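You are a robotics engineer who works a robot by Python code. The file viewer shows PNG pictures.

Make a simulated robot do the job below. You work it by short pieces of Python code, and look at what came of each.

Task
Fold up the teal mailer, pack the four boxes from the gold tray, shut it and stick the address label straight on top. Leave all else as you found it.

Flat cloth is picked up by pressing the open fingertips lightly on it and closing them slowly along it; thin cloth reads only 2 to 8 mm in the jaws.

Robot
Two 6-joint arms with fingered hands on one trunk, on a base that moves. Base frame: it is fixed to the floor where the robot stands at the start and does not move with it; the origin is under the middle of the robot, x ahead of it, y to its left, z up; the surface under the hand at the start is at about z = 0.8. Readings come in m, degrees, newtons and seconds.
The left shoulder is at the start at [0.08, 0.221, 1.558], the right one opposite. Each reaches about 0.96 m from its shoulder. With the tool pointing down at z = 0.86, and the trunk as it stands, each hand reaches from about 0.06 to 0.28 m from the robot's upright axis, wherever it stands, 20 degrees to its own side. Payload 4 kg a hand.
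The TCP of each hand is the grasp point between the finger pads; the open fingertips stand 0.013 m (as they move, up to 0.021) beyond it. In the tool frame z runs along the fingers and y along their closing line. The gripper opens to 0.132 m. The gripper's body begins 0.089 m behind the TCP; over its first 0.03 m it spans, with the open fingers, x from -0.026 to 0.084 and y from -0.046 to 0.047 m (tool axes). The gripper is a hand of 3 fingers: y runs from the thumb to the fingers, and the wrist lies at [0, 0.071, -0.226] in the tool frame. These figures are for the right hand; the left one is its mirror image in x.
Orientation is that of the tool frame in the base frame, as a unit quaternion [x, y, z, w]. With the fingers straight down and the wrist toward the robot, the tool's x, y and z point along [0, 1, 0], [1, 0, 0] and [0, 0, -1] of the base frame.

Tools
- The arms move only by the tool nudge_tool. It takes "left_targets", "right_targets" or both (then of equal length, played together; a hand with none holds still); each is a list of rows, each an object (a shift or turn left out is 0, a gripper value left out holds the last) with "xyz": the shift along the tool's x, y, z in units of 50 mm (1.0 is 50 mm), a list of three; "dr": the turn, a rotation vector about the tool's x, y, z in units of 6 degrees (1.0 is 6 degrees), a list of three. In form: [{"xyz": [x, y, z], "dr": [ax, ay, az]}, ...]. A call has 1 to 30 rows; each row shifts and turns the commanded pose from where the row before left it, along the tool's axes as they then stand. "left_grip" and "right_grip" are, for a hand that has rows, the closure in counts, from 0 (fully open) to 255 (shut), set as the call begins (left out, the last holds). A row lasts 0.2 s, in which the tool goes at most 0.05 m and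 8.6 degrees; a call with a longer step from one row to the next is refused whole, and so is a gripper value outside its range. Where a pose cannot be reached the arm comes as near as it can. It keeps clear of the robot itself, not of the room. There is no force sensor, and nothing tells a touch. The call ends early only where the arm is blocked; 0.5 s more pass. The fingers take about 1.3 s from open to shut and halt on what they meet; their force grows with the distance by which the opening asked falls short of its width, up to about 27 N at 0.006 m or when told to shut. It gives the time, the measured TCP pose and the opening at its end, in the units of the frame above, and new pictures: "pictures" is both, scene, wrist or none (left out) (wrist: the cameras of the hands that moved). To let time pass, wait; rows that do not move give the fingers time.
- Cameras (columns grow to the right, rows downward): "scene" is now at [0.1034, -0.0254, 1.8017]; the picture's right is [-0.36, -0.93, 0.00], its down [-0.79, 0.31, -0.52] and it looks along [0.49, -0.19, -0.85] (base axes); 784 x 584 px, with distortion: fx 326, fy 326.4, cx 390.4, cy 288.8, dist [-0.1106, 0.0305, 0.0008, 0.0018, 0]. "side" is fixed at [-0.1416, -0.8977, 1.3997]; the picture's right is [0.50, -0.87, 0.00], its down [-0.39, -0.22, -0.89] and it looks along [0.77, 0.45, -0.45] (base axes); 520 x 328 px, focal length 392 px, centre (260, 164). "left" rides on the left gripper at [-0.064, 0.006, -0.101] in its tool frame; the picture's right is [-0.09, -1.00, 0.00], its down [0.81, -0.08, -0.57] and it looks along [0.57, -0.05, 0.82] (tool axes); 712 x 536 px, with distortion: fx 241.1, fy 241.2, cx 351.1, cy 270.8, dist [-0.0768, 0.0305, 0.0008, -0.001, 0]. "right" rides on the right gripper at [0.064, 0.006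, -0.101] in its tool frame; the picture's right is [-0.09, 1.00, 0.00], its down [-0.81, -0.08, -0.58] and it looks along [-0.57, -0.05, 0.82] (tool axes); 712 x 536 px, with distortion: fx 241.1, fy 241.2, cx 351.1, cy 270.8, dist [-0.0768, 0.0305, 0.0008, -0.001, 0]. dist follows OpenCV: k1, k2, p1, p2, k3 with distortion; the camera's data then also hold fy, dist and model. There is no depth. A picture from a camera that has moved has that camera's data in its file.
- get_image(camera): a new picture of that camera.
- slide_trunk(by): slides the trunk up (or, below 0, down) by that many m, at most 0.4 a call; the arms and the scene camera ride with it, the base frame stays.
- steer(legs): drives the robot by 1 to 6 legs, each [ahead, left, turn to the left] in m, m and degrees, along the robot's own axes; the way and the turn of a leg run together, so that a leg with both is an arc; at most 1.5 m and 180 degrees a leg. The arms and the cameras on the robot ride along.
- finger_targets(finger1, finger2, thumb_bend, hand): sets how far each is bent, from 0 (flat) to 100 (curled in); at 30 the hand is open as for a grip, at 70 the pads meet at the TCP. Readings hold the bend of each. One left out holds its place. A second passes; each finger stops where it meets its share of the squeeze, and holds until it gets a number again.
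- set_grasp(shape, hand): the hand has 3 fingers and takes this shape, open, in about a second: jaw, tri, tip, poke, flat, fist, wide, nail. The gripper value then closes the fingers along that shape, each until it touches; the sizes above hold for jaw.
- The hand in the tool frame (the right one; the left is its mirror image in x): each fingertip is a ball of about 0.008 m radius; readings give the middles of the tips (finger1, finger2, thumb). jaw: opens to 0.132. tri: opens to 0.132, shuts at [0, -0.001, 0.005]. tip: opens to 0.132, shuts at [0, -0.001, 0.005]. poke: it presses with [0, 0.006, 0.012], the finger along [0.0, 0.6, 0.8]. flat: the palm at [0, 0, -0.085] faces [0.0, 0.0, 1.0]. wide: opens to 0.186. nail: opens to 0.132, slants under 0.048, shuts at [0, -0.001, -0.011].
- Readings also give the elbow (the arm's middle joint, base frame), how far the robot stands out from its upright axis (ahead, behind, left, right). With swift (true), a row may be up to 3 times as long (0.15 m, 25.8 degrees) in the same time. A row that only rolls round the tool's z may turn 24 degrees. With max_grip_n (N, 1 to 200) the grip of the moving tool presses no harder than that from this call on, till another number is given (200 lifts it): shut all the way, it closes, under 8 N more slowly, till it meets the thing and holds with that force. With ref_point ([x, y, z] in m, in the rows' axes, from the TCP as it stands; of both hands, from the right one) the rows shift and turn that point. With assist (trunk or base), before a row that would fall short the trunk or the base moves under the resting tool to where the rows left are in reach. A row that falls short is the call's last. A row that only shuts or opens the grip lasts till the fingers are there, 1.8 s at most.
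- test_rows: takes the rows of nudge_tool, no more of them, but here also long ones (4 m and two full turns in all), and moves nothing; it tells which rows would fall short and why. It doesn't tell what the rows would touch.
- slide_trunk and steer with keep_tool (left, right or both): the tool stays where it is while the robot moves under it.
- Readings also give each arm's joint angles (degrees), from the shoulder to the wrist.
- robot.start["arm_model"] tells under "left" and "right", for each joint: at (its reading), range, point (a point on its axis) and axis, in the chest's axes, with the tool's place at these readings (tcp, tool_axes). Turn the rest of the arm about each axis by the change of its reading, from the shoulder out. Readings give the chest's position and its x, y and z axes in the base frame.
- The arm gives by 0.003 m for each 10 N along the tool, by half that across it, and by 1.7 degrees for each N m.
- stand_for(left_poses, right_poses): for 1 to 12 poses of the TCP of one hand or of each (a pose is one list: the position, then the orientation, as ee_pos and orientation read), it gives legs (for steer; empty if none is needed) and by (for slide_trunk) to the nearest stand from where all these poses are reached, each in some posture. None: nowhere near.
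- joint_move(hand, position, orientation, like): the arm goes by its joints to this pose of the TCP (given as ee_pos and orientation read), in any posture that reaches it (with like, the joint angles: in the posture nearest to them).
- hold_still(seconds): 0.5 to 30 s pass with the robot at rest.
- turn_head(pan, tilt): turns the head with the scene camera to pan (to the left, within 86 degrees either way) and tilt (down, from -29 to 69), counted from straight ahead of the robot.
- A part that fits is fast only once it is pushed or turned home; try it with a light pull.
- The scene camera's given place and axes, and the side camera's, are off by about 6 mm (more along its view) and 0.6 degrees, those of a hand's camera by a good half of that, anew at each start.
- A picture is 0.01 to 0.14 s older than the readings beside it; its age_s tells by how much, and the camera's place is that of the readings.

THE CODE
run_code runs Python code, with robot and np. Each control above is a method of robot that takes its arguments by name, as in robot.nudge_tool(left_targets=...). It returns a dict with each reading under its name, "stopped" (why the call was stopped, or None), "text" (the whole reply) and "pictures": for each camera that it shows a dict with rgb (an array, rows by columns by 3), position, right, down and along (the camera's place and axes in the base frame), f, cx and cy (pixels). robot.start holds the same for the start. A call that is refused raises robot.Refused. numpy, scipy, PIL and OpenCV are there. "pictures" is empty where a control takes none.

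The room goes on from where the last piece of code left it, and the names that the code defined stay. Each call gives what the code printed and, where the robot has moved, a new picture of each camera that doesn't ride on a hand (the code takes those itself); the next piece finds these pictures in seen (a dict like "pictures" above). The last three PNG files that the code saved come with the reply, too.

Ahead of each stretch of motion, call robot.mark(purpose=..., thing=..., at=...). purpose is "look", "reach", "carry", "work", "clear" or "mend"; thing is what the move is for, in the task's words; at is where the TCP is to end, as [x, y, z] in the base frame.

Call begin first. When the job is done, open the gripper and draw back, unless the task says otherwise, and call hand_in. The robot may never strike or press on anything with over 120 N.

Request:
begin()

```text
The code runs in /workdir/runs/start0.
time: 0.0
left_ee_pos: [0.6121, 0.3577, 0.971]
left_orientation: [0.707, 0.707, 0.0, 0.0]
left_grip_width: 0.1318
left_shape: jaw
left_bend: [30.0, 30.0, 30.0]
left_fingertips: [[-0.0125, 0.0747, 0.0052], [0.012, 0.0744, 0.0052], [-0.0002, -0.0751, 0.004]]
left_joint angles: [12.8, 44.9, 0.0, 31.0, -9.0, -114.8, -13.6]
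left_elbow: [0.3636, 0.2857, 1.3201]
right_ee_pos: [0.5993, -0.2199, 0.9426]
right_orientation: [0.707, 0.707, 0.0, -0.001]
right_grip_width: 0.132
right_shape: jaw
right_bend: [30.0, 30.0, 30.0]
right_fingertips: [[0.0117, 0.0741, 0.005], [-0.0119, 0.0744, 0.0047], [-0.0004, -0.075, 0.0041]]
right_joint angles: [0.0, 38.7, 0.0, 37.4, 0.0, -116.0, 0.0]
right_elbow: [0.3426, -0.2204, 1.29]
trunk travel left (down, up): [-0.811, 0.029]
robot x, y, heading: [-0.0003, -0.0006, -0.1]
stands out: [0.744, 0.29, 0.404, 0.292]
chest position: [0.0064, 0.0006, 1.5575]
chest axes: [[1.0, 0.0, -0.0037], [0.0, 1.0, -0.0004], [0.0037, 0.0004, 1.0]]
head pan, tilt: [-21.3, 58.2]
at 0 s; pictures: scene, side
```

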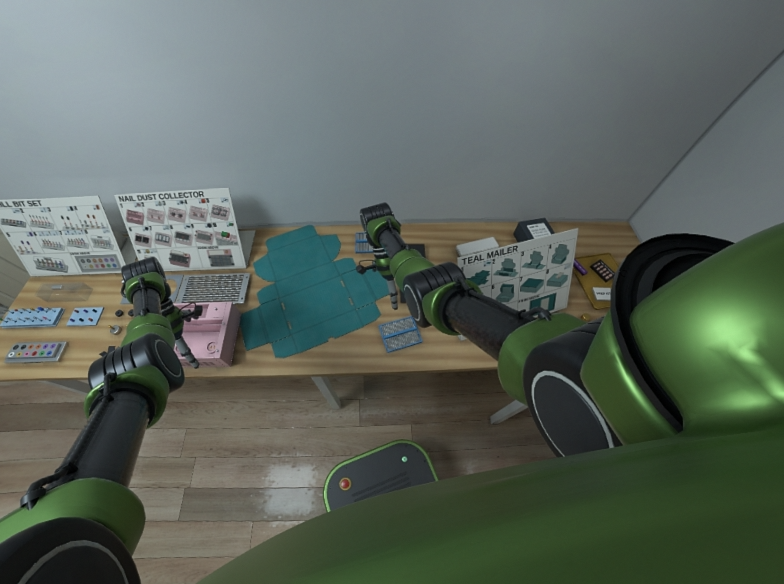

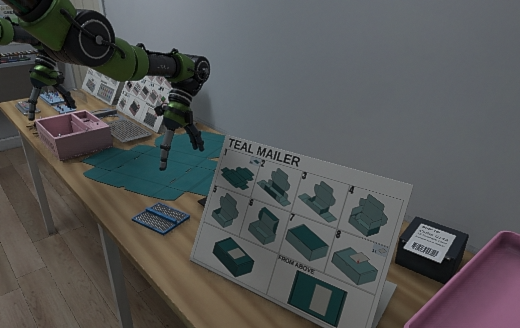

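```python
import cv2, json
from PIL import Image
print(robot.start.keys())
for k,v in robot.start.items():
    if k not in('pictures','text'): print(k, v)
P=robot.start['pictures']
for c,p in P.items():
    print(c,{k:v for k,v in p.items() if k!='rgb'})
def save(img,name,crop=None,s=1):
    if crop is not None:
        x0,y0,x1,y1=crop; img=img[y0:y1,x0:x1]
    if s!=1: img=cv2.resize(img,None,fx=s,fy=s,interpolation=cv2.INTER_CUBIC)
    Image.fromarray(img).save(name)
save(P['side']['rgb'],'a.png',(180,120,430,328),5)
l=robot.get_image(camera='left'); r=robot.get_image(camera='right')
print(l['text'])
save(l['pictures']['left']['rgb'],'l.png',s=1.5)
save(r['pictures']['right']['rgb'],'r.png',s=1.5)
```

```text
dict_keys(['stopped', 'text', 'time', 'left_ee_pos', 'left_orientation', 'left_grip_width', 'left_shape', 'left_bend', 'left_fingertips', 'left_joint angles', 'left_elbow', 'right_ee_pos', 'right_orientation', 'right_grip_width', 'right_shape', 'right_bend', 'right_fingertips', 'right_joint angles', 'right_elbow', 'trunk travel left (down, up)', 'robot x, y, heading', 'stands out', 'chest position', 'chest axes', 'head pan, tilt', 'pictures', 'arm_model'])
stopped None
time 0.0
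left_ee_pos [0.6121, 0.3577, 0.971]
left_orientation [0.707, 0.707, 0.0, 0.0]
left_grip_width 0.1318
left_shape jaw
left_bend [30.0, 30.0, 30.0]
left_fingertips [[-0.0125, 0.0747, 0.0052], [0.012, 0.0744, 0.0052], [-0.0002, -0.0751, 0.004]]
left_joint angles [12.8, 44.9, 0.0, 31.0, -9.0, -114.8, -13.6]
left_elbow [0.3636, 0.2857, 1.3201]
right_ee_pos [0.5993, -0.2199, 0.9426]
right_orientation [0.707, 0.707, 0.0, -0.001]
right_grip_width 0.132
right_shape jaw
right_bend [30.0, 30.0, 30.0]
right_fingertips [[0.0117, 0.0741, 0.005], [-0.0119, 0.0744, 0.0047], [-0.0004, -0.075, 0.0041]]
right_joint angles [0.0, 38.7, 0.0, 37.4, 0.0, -116.0, 0.0]
right_elbow [0.3426, -0.2204, 1.29]
trunk travel left (down, up) [-0.811, 0.029]
robot x, y, heading [-0.0003, -0.0006, -0.1]
stands out [0.744, 0.29, 0.404, 0.292]
chest position [0.0064, 0.0006, 1.5575]
chest axes [[1.0, 0.0, -0.0037], [0.0, 1.0, -0.0004], [0.0037, 0.0004, 1.0]]
head pan, tilt [-21.3, 58.2]
arm_model {'left': {'at': [12.76, 44.91, 0.0, 30.96, -8.96, -114.77, -13.62], 'range': [[-107.0, 107.0], [-66.0, 124.0], [0.0, 0.0], [2.0, 147.0], [-164.0, 164.0], [-115.0, 115.0], [-172.0, 172.0]], 'point': [[0.0739, 0.2202, 0.1041], [0.0743, 0.2202, 0.0005], [0.1521, 0.2378, -0.0789], [0.3596, 0.2847, -0.2372], [0.4543, 0.3062, -0.3004], [0.6745, 0.356, -0.3563], [0.6298, 0.356, -0.4102]], 'axis': [[-0.0037, -0.0004, 1.0], [0.2209, -0.9753, 0.0004], [0.0, 0.0, 0.0], [0.2209, -0.9753, 0.0004], [-0.9467, -0.2143, 0.2406], [0.1816, -0.9717, -0.1507], [0.6382, -0.0001, 0.7699]], 'slides': [False, False, False, False, False, False, False], 'tcp': [0.6051, 0.3561, -0.5824], 'tool_axes': [[-0.0003, 1.0, 0.0004], [1.0, 0.0003, 0.006], [0.006, 0.0004, -1.0]]}, 'right': {'at': [0.0, 38.73, 0.0, 37.37, 0.0, -115.97, 0.0], 'range': [[-107.0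, 107.0], [-66.0, 124.0], [0.0, 0.0], [2.0, 147.0], [-164.0, 164.0], [-115.0, 115.0], [-172.0, 172.0]], 'point': [[0.0739, -0.2214, 0.1039], [0.0743, -0.2214, 0.0003], [0.145, -0.2214, -0.0872], [0.3395, -0.2213, -0.2675], [0.4369, -0.2213, -0.3302], [0.6628, -0.2213, -0.3853], [0.6182, -0.2213, -0.4392]], 'axis': [[0.0037, 0.0004, -1.0], [-0.0001, -1.0, -0.0004], [0.0, 0.0, 0.0], [-0.0001, -1.0, -0.0004], [0.9716, 0.0, -0.2366], [-0.0001, -1.0, -0.0003], [-0.6381, 0.0003, -0.7699]], 'slides': [False, False, False, False, False, False, False], 'tcp': [0.5935, -0.2212, -0.6113], 'tool_axes': [[0.0001, 1.0, 0.0003], [1.0, -0.0001, 0.0061], [0.0061, 0.0003, -1.0]]}}
scene {'position': array([ 0.1034, -0.0254,  1.8017]), 'right': array([-0.3635, -0.9316,  0.0017]), 'down': array([-0.794 ,  0.3088, -0.5236]), 'along': array([ 0.4873, -0.1916, -0.8519]), 'f': 326.0, 'cx': 390.4, 'cy': 288.8, 'fy': 326.4, 'dist': array([-0.1106,  0.0305,  0.0008,  0.0018,  0.    ]), 'model': 'radial', 'age_s': 0.045}
right {'position': array([ 0.6064, -0.1559,  1.0444]), 'right': array([ 0.9957, -0.0925, -0.0016]), 'down': array([-0.0748, -0.8145,  0.5753]), 'along': array([-0.0545, -0.5727, -0.818 ]), 'f': 241.1, 'cx': 351.1, 'cy': 270.8, 'fy': 241.2, 'dist': array([-0.0768,  0.0305,  0.0008, -0.001 ,  0.    ]), 'model': 'radial', 'age_s': 0.054}
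left {'position': array([0.6184, 0.2928, 1.0723]), 'right': array([-9.958e-01, -9.240e-02,  7.000e-04]), 'down': array([-0.0753,  0.8152,  0.5741]), 'along': array([-0.0537,  0.5717, -0.8187]), 'f': 241.1, 'cx': 351.1, 'cy': 270.8, 'fy': 241.2, 'dist': array([-0.0768,  0.0305,  0.0008, -0.001 ,  0.    ]), 'model': 'radial', 'age_s': 0.046}
side {'position': array([-0.1416, -0.8977,  1.3997]), 'right': array([ 0.5002, -0.8659,  0.    ]), 'down': array([-0.3885, -0.2245, -0.8937]), 'along': array([ 0.7738,  0.4471, -0.4487]), 'f': 392.1, 'cx': 260.0, 'cy': 164.0, 'age_s': 0.045}
taken
at 0 s; pictures: a.png, l.png, r.png
```

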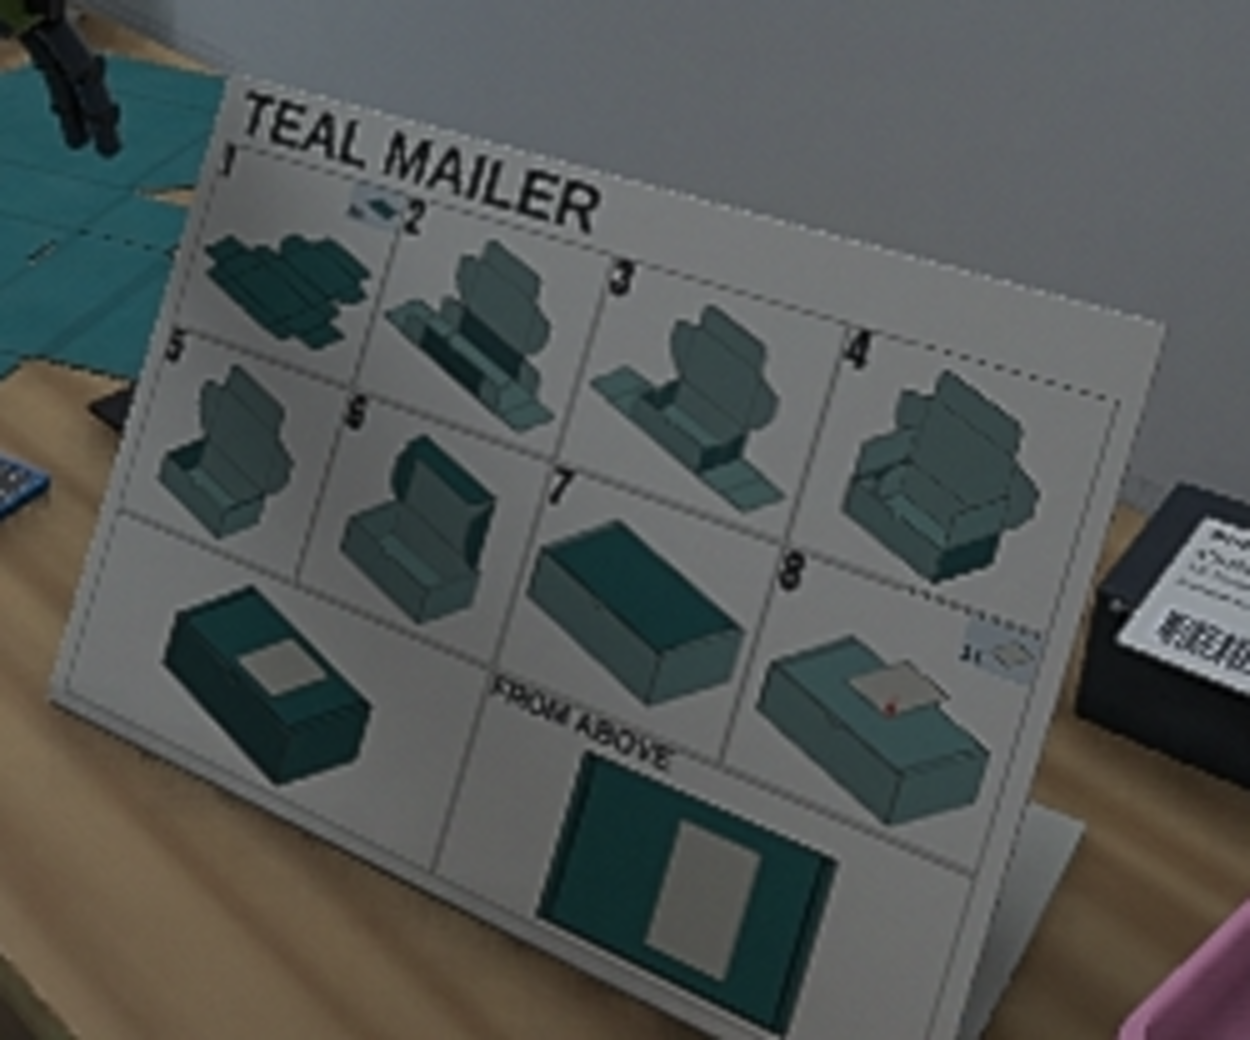

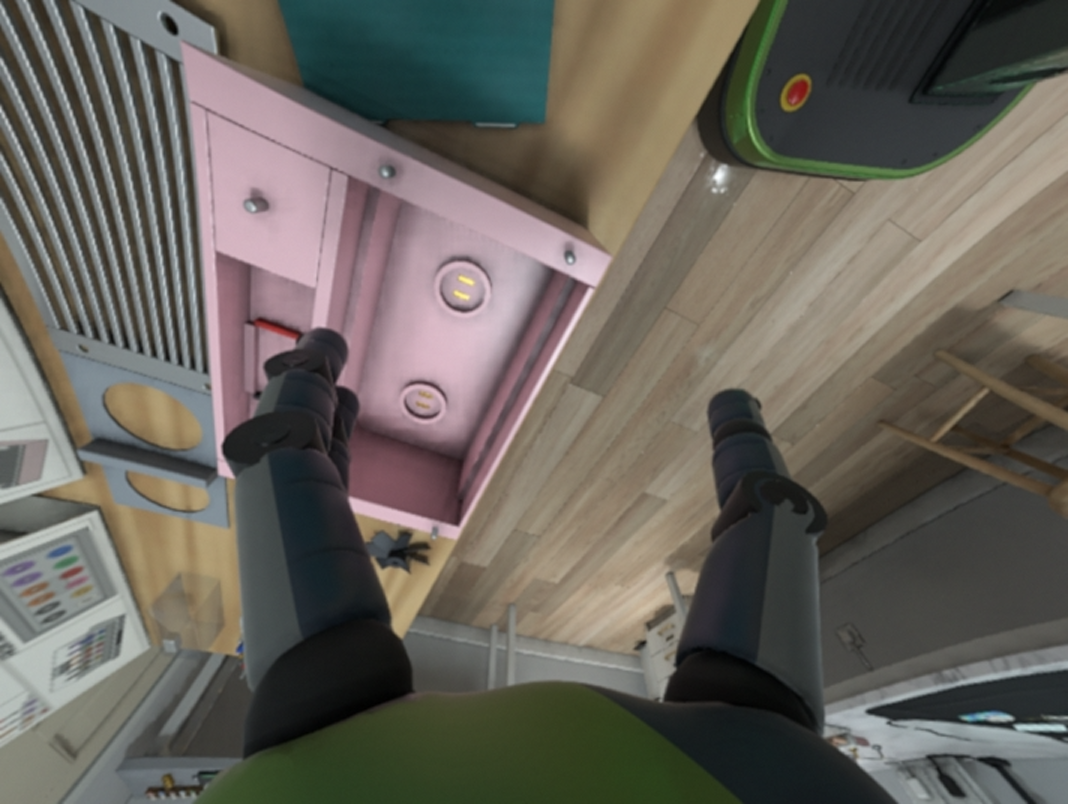

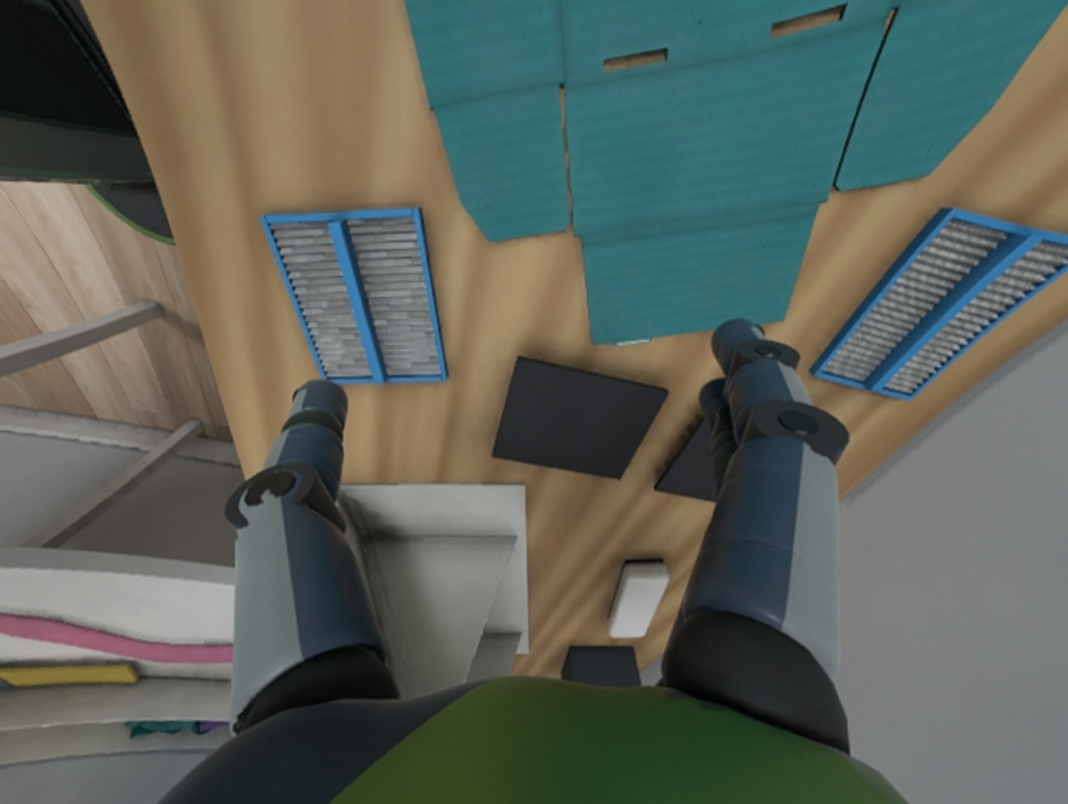

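```python
def camK(p):
    K=np.array([[p['f'],0,p['cx']],[0,p.get('fy',p['f']),p['cy']],[0,0,1.]])
    d=np.array(p.get('dist',np.zeros(5)),float)
    R=np.array([p['right'],p['down'],p['along']],float)
    return K,d,R,np.array(p['position'],float)
def proj(p,X):
    K,d,R,t=camK(p); X=np.asarray(X,float); sh=X.shape[:-1]
    C=(X.reshape(-1,3)-t)@R.T
    z=C[:,2].copy(); bad=z<1e-3; z[bad]=1e-3
    x=C[:,0]/z;y=C[:,1]/z; r2=x*x+y*y
    bad|=r2>6
    k=1+d[0]*r2+d[1]*r2*r2+d[4]*r2**3
    xd=x*k+2*d[2]*x*y+d[3]*(r2+2*x*x); yd=y*k+d[2]*(r2+2*y*y)+2*d[3]*x*y
    u=np.stack([K[0,0]*xd+K[0,2],K[1,1]*yd+K[1,2]],-1); u[bad]=-1e4
    return u.reshape(sh+(2,))
def ray(p,uv):
    K,d,R,t=camK(p)
    n=cv2.undistortPointsIter(np.array(uv,float).reshape(-1,1,2),K,d,None,None,(cv2.TERM_CRITERIA_COUNT|cv2.TERM_CRITERIA_EPS,100,1e-9)).reshape(-1,2)
    v=np.c_[n,np.ones(len(n))]@R
    return t,v/np.linalg.norm(v,axis=1,keepdims=True)
def onz(p,uv,z):
    t,v=ray(p,uv); return t+v*((z-t[2])/v[:,2])[:,None]
def ortho(p,xr,yr,z,res=0.001):
    xs=np.arange(xr[1],xr[0],-res); ys=np.arange(yr[1],yr[0],-res)
    Y,X=np.meshgrid(ys,xs)
    u=proj(p,np.stack([X,Y,np.full_like(X,z)],-1)).astype(np.float32)
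    return cv2.remap(p['rgb'],u[...,0],u[...,1],cv2.INTER_CUBIC)
def grid(img,xr,yr,res,step=0.1):
    img=img.copy()
    for x in np.arange(np.ceil(xr[0]/step)*step,xr[1],step):
        r=int(round((xr[1]-x)/res)); cv2.line(img,(0,r),(12,r),(255,255,0),1); cv2.putText(img,'%.2f'%x,(14,r+4),0,0.45,(255,255,0),1)
        for y in np.arange(np.ceil(yr[0]/step)*step,yr[1],step):
            c=int(round((yr[1]-y)/res)); cv2.drawMarker(img,(c,r),(255,0,0),cv2.MARKER_CROSS,7,1)
    for y in np.arange(np.ceil(yr[0]/step)*step,yr[1],step):
        c=int(round((yr[1]-y)/res)); cv2.putText(img,'%.2f'%y,(c-18,14),0,0.45,(255,255,0),1)
    return img
S0=P['scene']
save(grid(ortho(S0,(0.0,1.2),(-1.2,0.6),0.8,0.0012),(0,1.2),(-1.2,0.6),0.0012),'a.png')
save(S0['rgb'],'b.png',(220,190,450,380),6)
save(S0['rgb'],'c.png',(430,190,660,380),6)
```

```text
at 0 s; pictures: a.png, b.png, c.png
```

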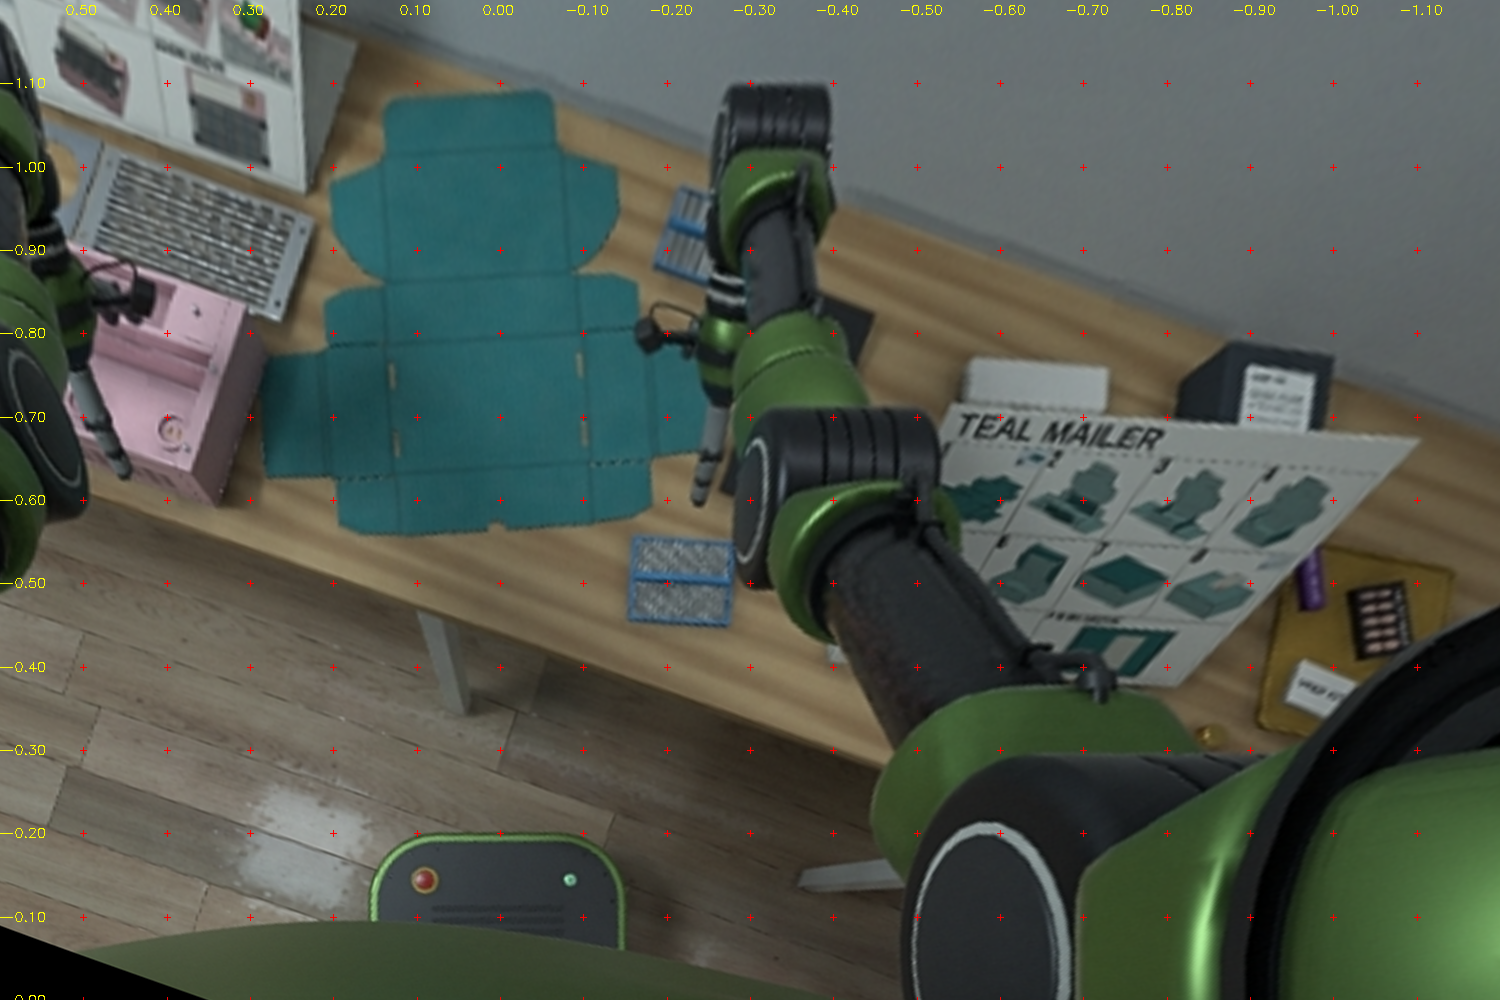

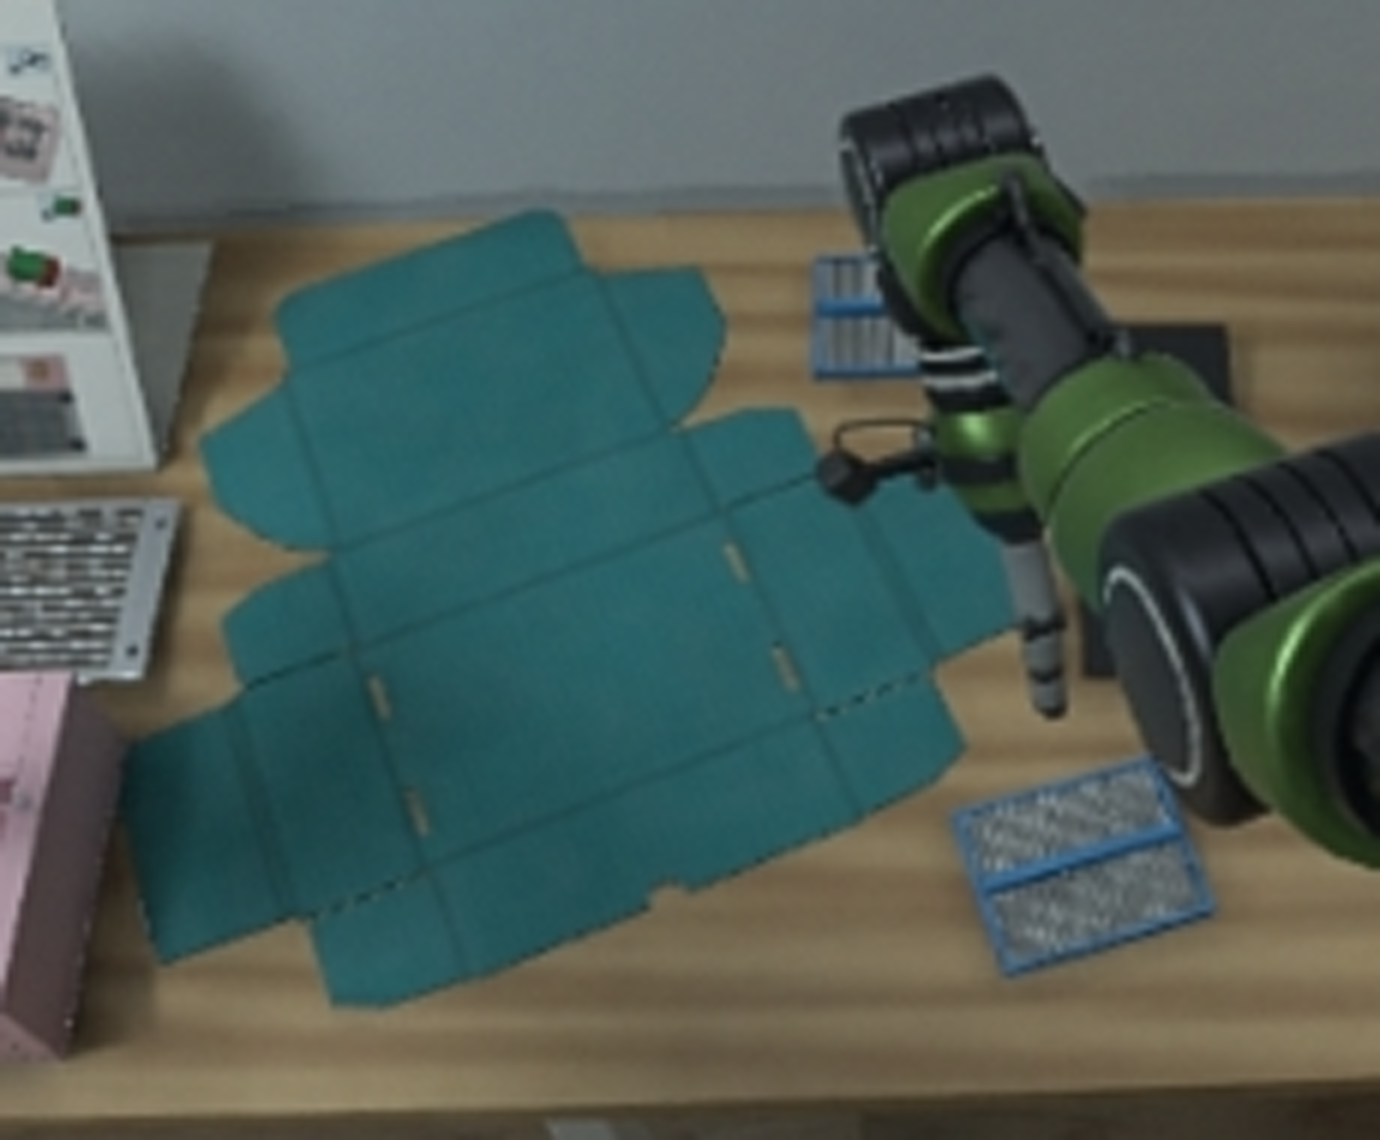

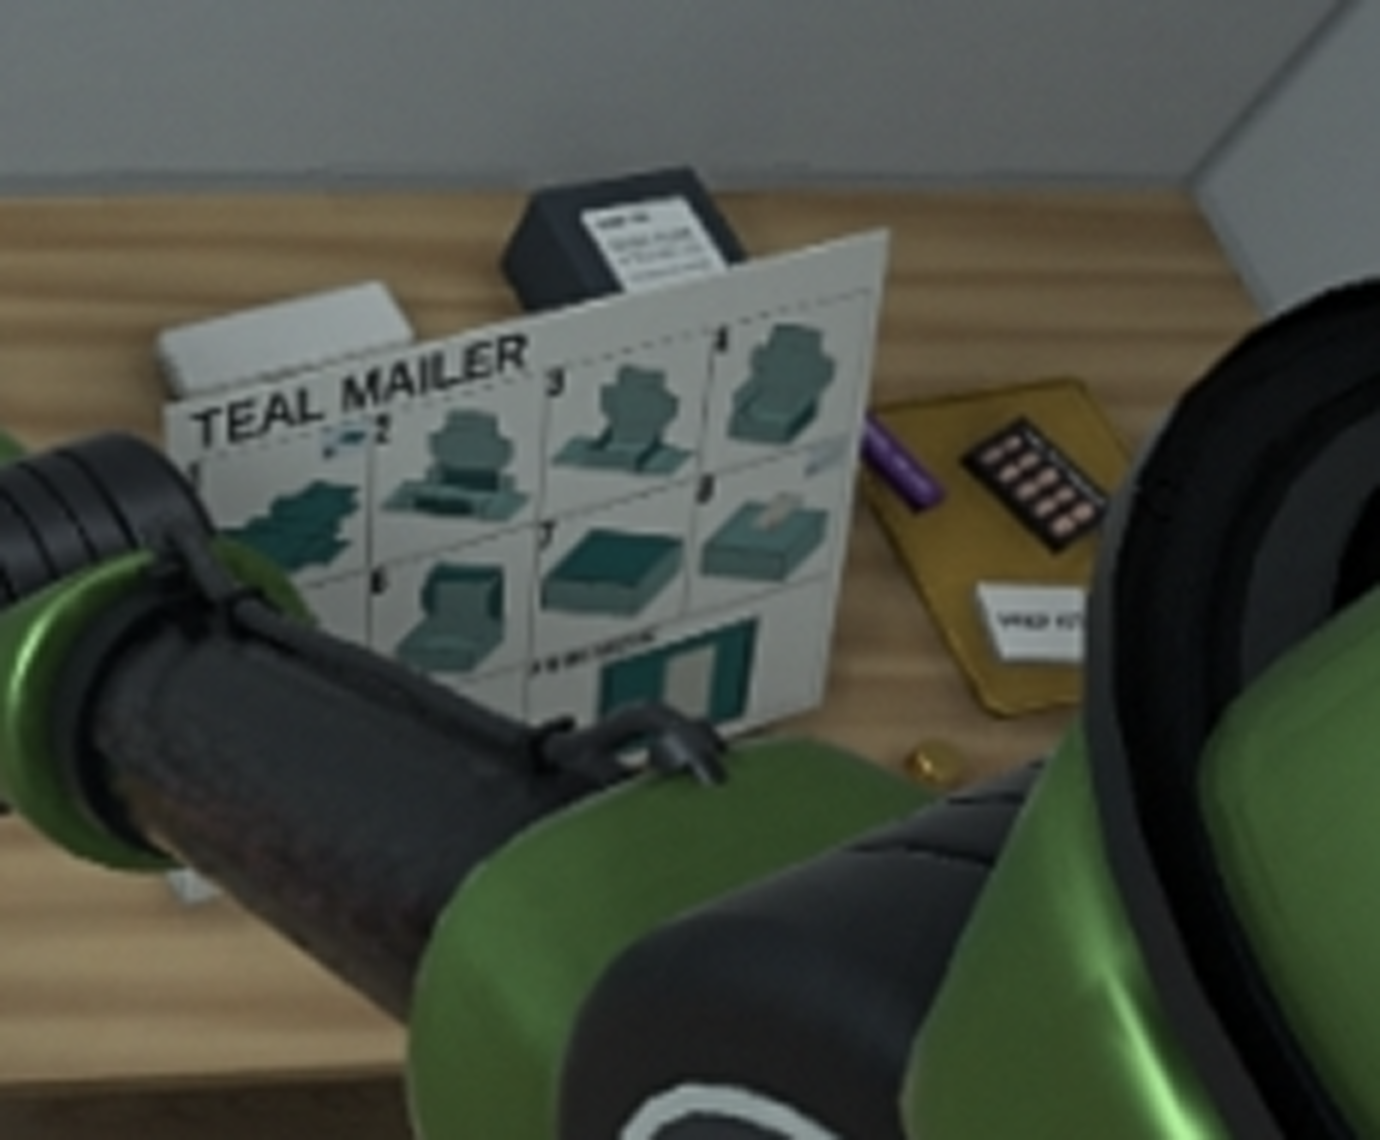

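```python
R0=r['pictures']['right']; L0=l['pictures']['left']
robot.mark(purpose='look',thing='gold tray and address label',at=[0.5993,-0.2199,0.9426])
o=robot.turn_head(pan=-75,tilt=35)
print(o['text'])
S1=o['pictures']['scene']
save(S1['rgb'],'a.png',s=2)
save(R0['rgb'],'b.png',(0,340,200,536),5)
```

```text
time: 1.6
left_ee_pos: [0.612, 0.3572, 0.9713]
left_orientation: [0.707, 0.707, -0.001, -0.001]
left_grip_width: 0.1318
left_shape: jaw
left_bend: [30.0, 30.0, 30.0]
left_fingertips: [[-0.0125, 0.0747, 0.0052], [0.012, 0.0744, 0.0052], [-0.0002, -0.0751, 0.004]]
left_joint angles: [12.7, 44.9, 0.0, 31.0, -8.9, -114.9, -13.6]
left_elbow: [0.3636, 0.2857, 1.3201]
right_ee_pos: [0.5991, -0.2198, 0.9423]
right_orientation: [0.707, 0.707, 0.0, -0.001]
right_grip_width: 0.132
right_shape: jaw
right_bend: [30.0, 30.0, 30.0]
right_fingertips: [[0.0117, 0.0741, 0.005], [-0.0119, 0.0744, 0.0047], [-0.0004, -0.075, 0.0041]]
right_joint angles: [0.0, 38.8, 0.0, 37.2, 0.0, -115.9, 0.0]
right_elbow: [0.3426, -0.2204, 1.29]
trunk travel left (down, up): [-0.811, 0.029]
robot x, y, heading: [-0.0003, -0.0006, -0.1]
stands out: [0.744, 0.29, 0.403, 0.292]
chest position: [0.0064, 0.0005, 1.5575]
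chest axes: [[1.0, 0.0, -0.0037], [0.0, 1.0, -0.0003], [0.0037, 0.0003, 1.0]]
head pan, tilt: [-74.9, 35.0]
at 2 s; pictures: scene, side, a.png, b.png
```

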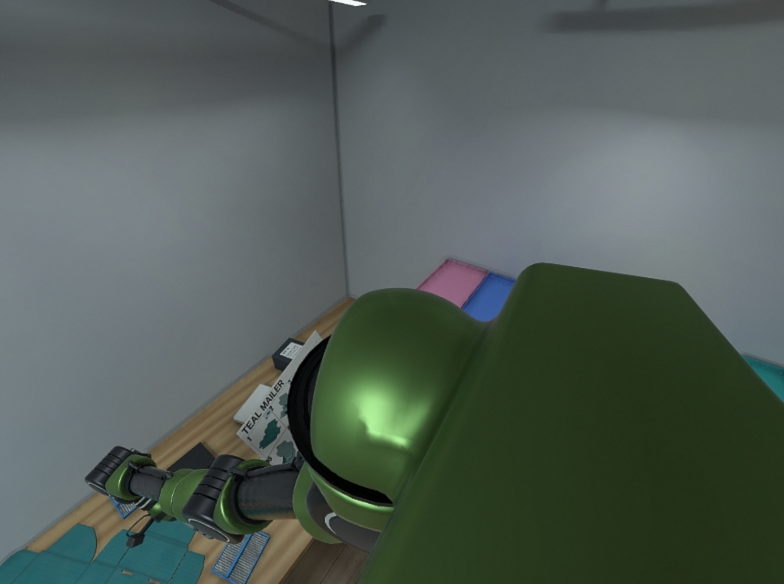

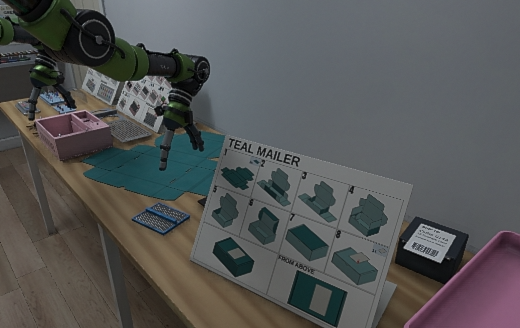

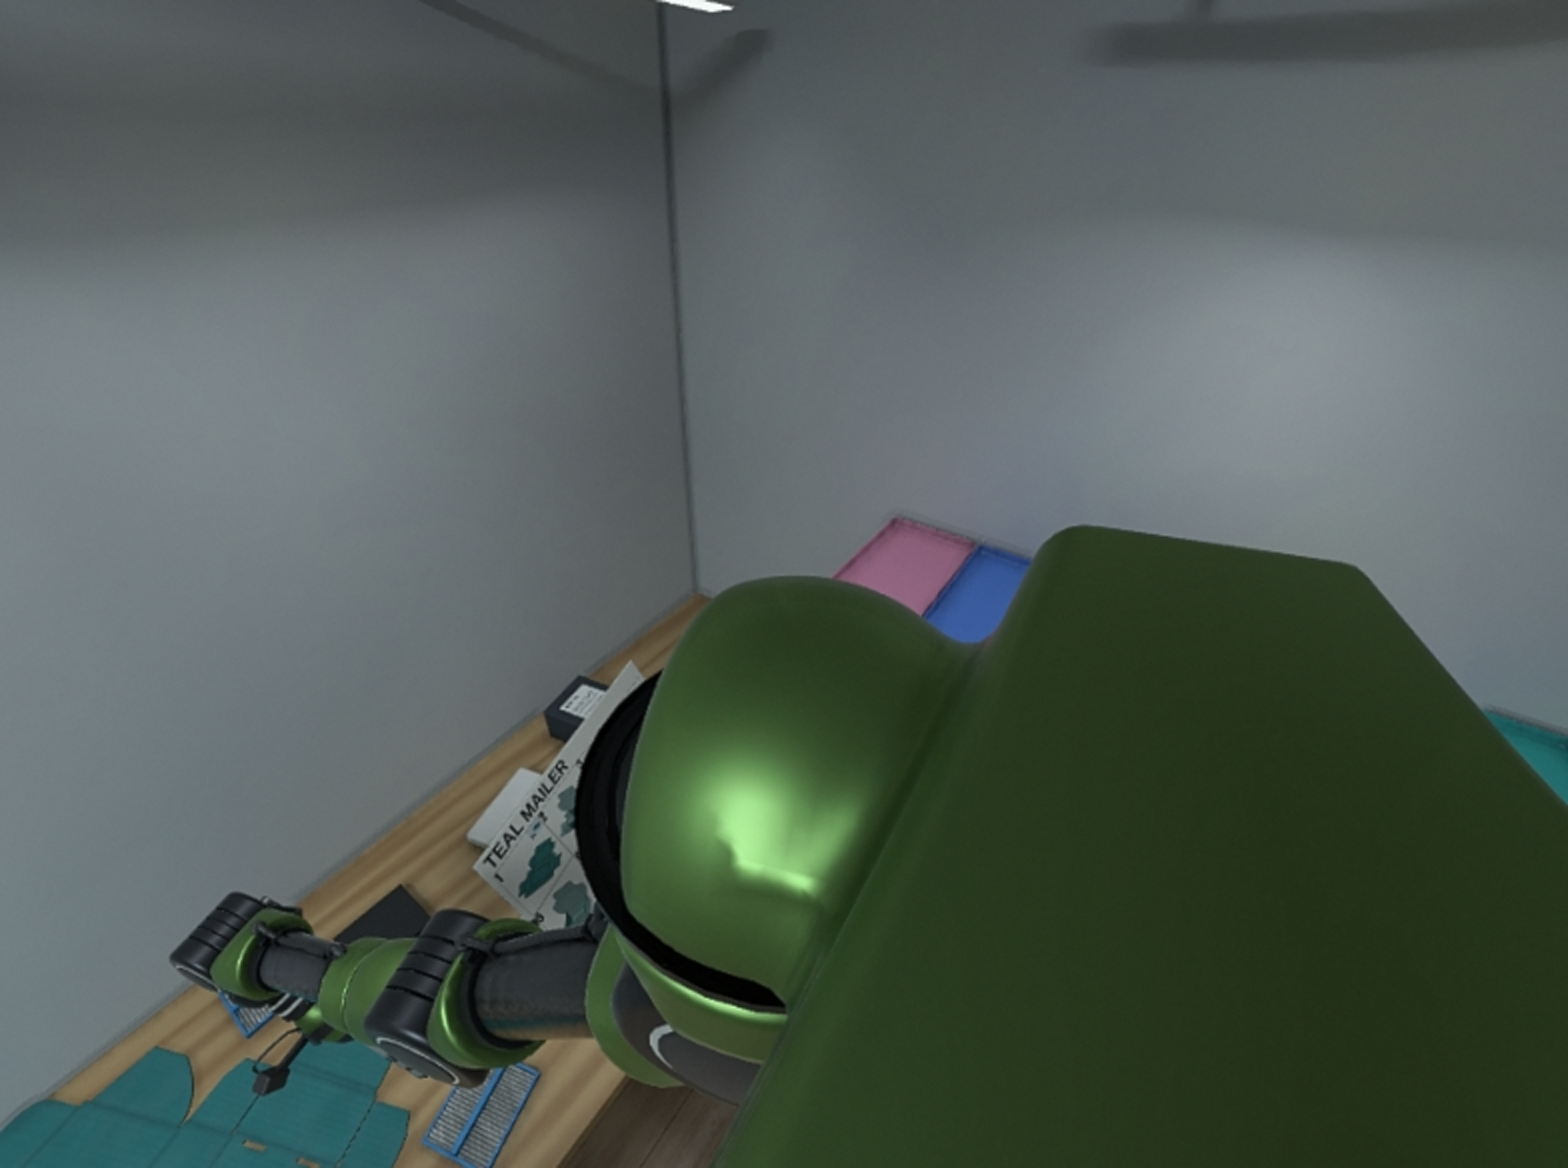

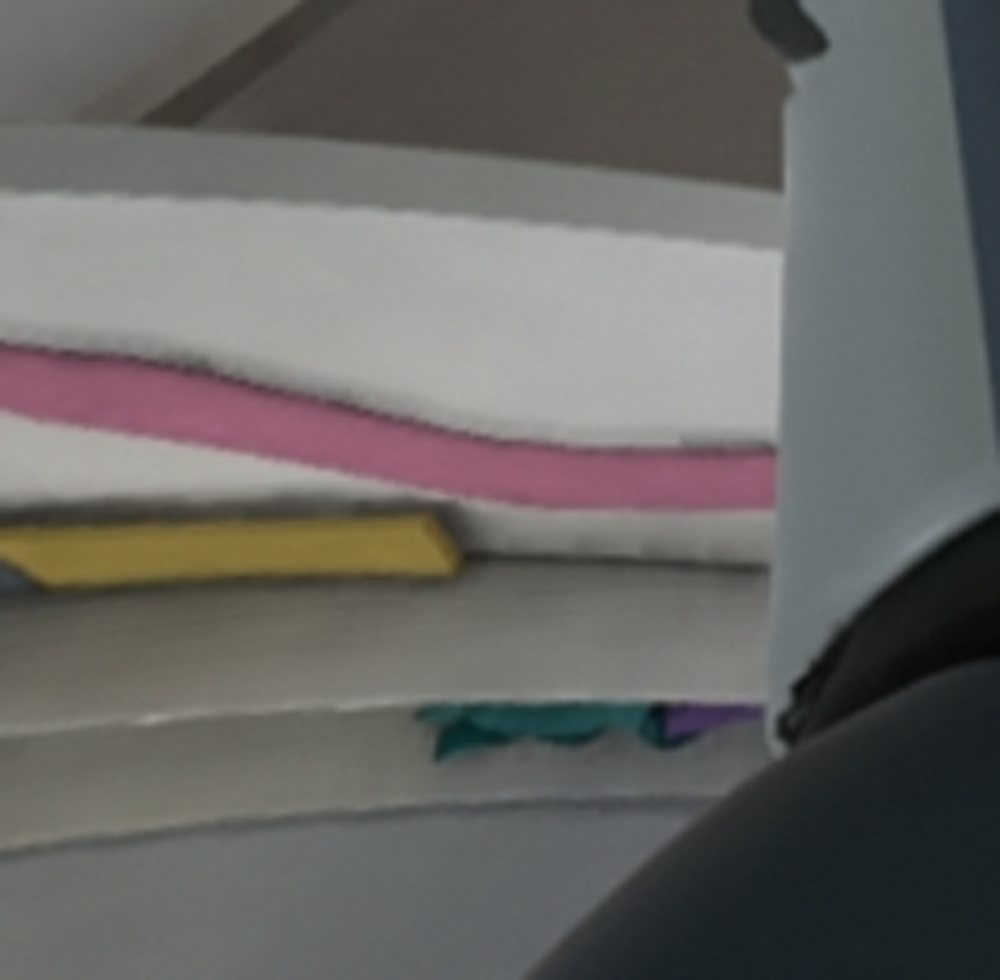

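```python
from scipy.spatial.transform import Rotation as Rot
xr=(0.5,1.12); yr=(-0.36,0.36); res=0.0006
a=ortho(S0,xr,yr,0.8,res); b=ortho(R0,xr,yr,0.8,res); c=ortho(P['side'],xr,yr,0.8,res); d=ortho(L0,xr,yr,0.8,res)
save(grid(a,xr,yr,res,0.05),'a.png'); 
bd=np.where(b.sum(2,keepdims=True)>0,b,d)
save(grid(bd,xr,yr,res,0.05),'b.png')
save(P['side']['rgb'],'c.png',(60,110,240,230),8)
```

```text
at 2 s; pictures: a.png, b.png, c.png
```

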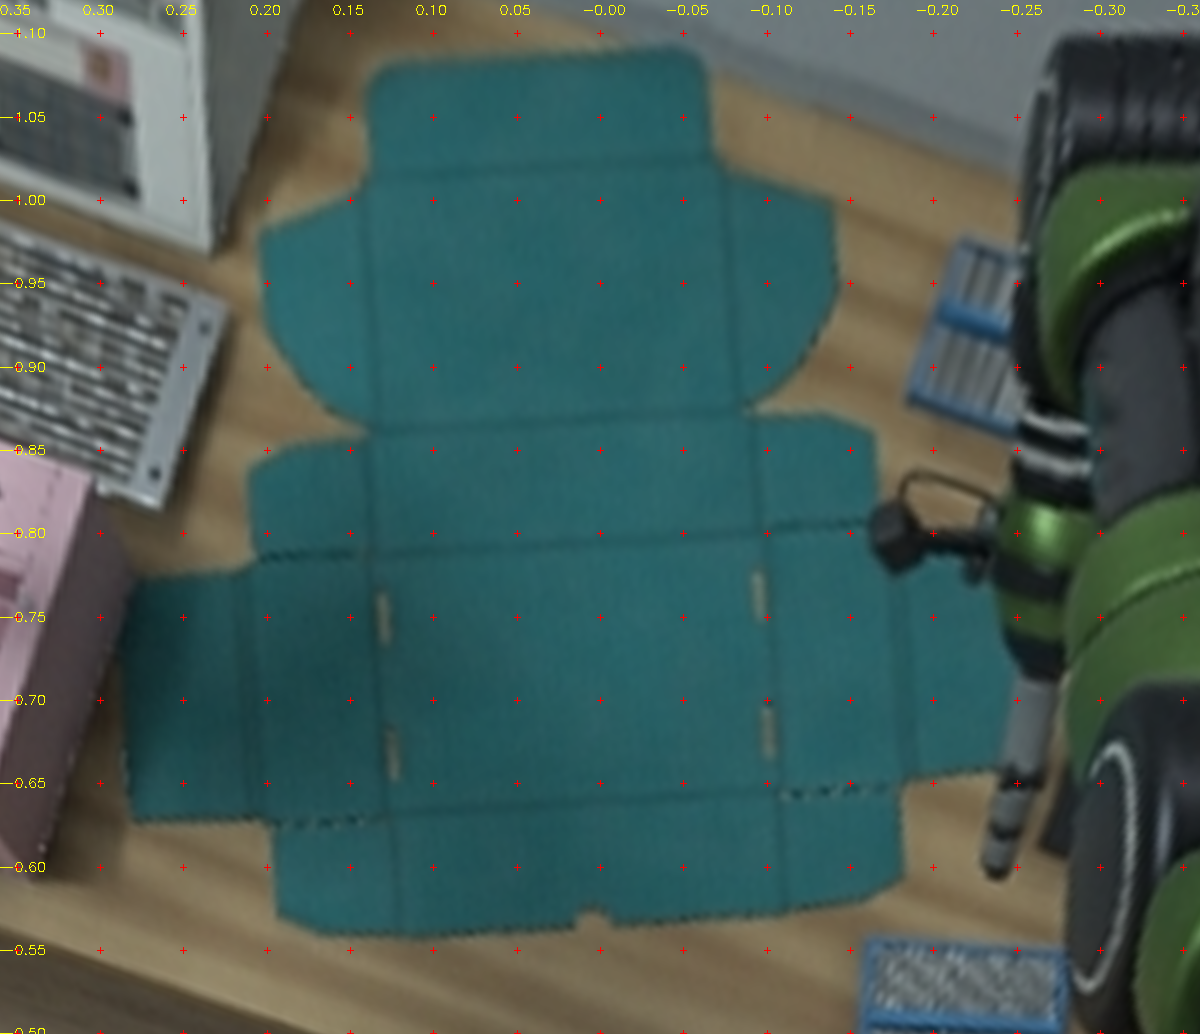

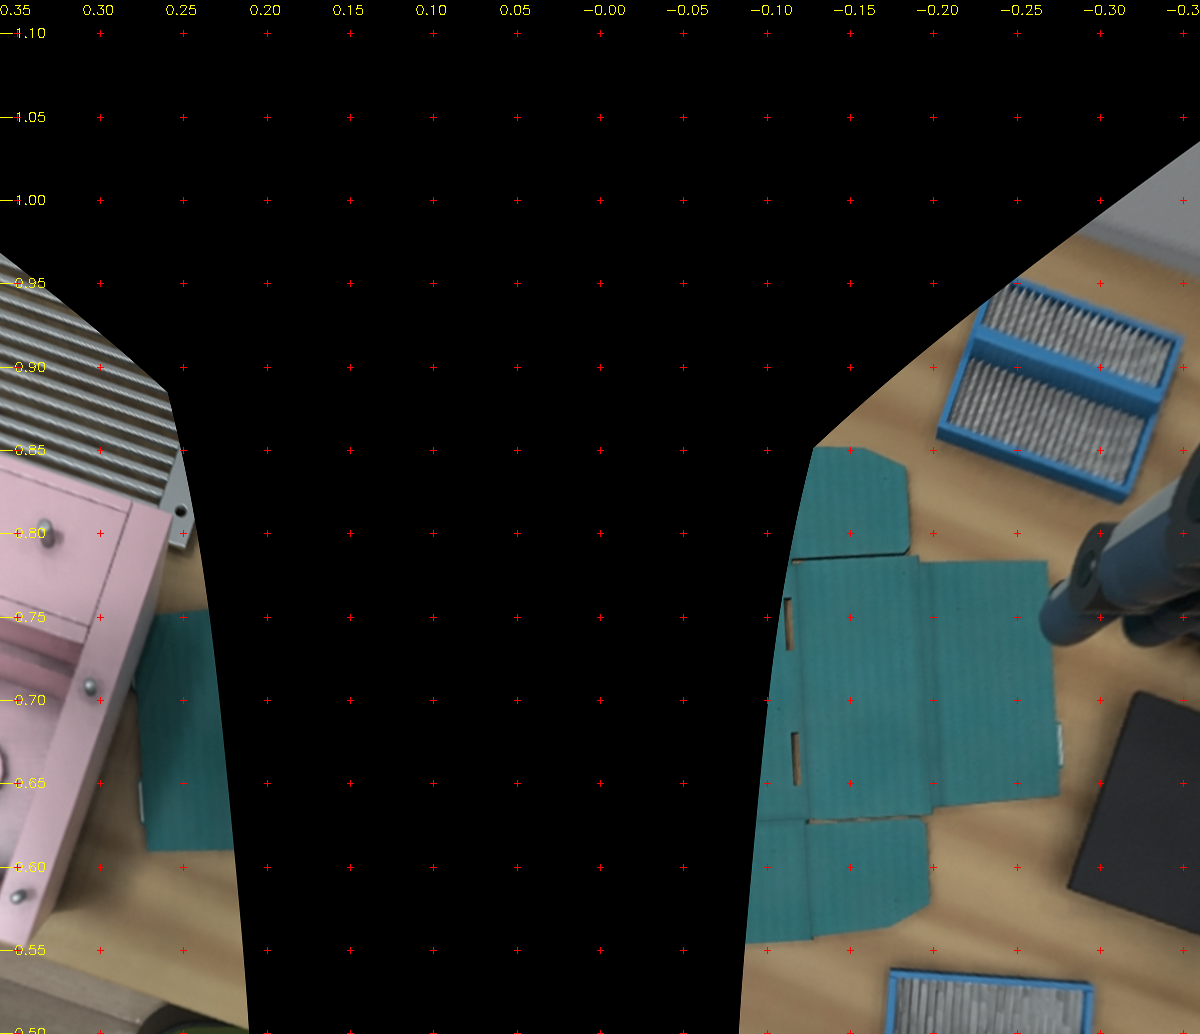

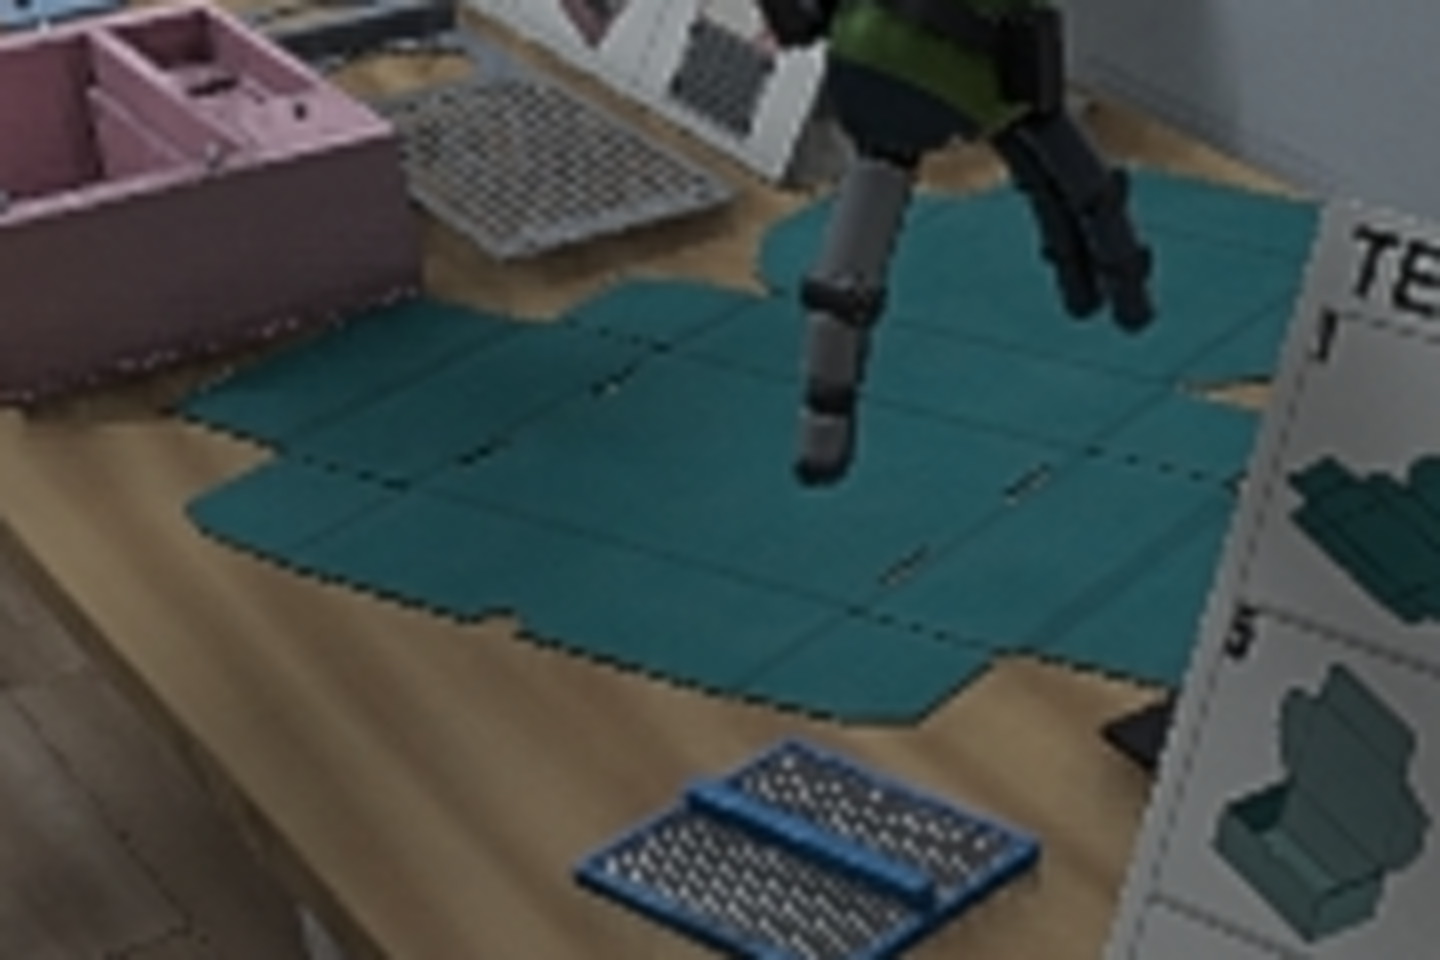

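```python
def avg(cam,n=4):
    ps=[robot.get_image(camera=cam)['pictures'][cam] for i in range(n)]
    p=dict(ps[-1]); p['rgb']=np.mean([q['rgb'].astype(float) for q in ps],0).round().astype(np.uint8); return p
def bright(img,g=0.6): return (255*(img/255.)**g).astype(np.uint8)
R1=avg('right'); L1=avg('left')
a=cv2.resize(bright(R1['rgb'][230:370,140:260]),None,fx=6,fy=6,interpolation=cv2.INTER_CUBIC)
b=cv2.resize(bright(R1['rgb'][190:330,450:580]),None,fx=6,fy=6,interpolation=cv2.INTER_CUBIC)
c=cv2.resize(bright(L1['rgb'][240:380,450:570]),None,fx=6,fy=6,interpolation=cv2.INTER_CUBIC)
save(np.hstack([a,b,c]),'a.png')
save(R1['rgb'],'b.png',(260,0,680,250),3.5)
print(robot.get_image(camera='side')['time'] if 'time' in robot.get_image(camera='side') else robot.get_image(camera='side').keys())
```

```text
dict_keys(['stopped', 'text', 'taken', 'pictures'])
at 2 s; pictures: b.png
```

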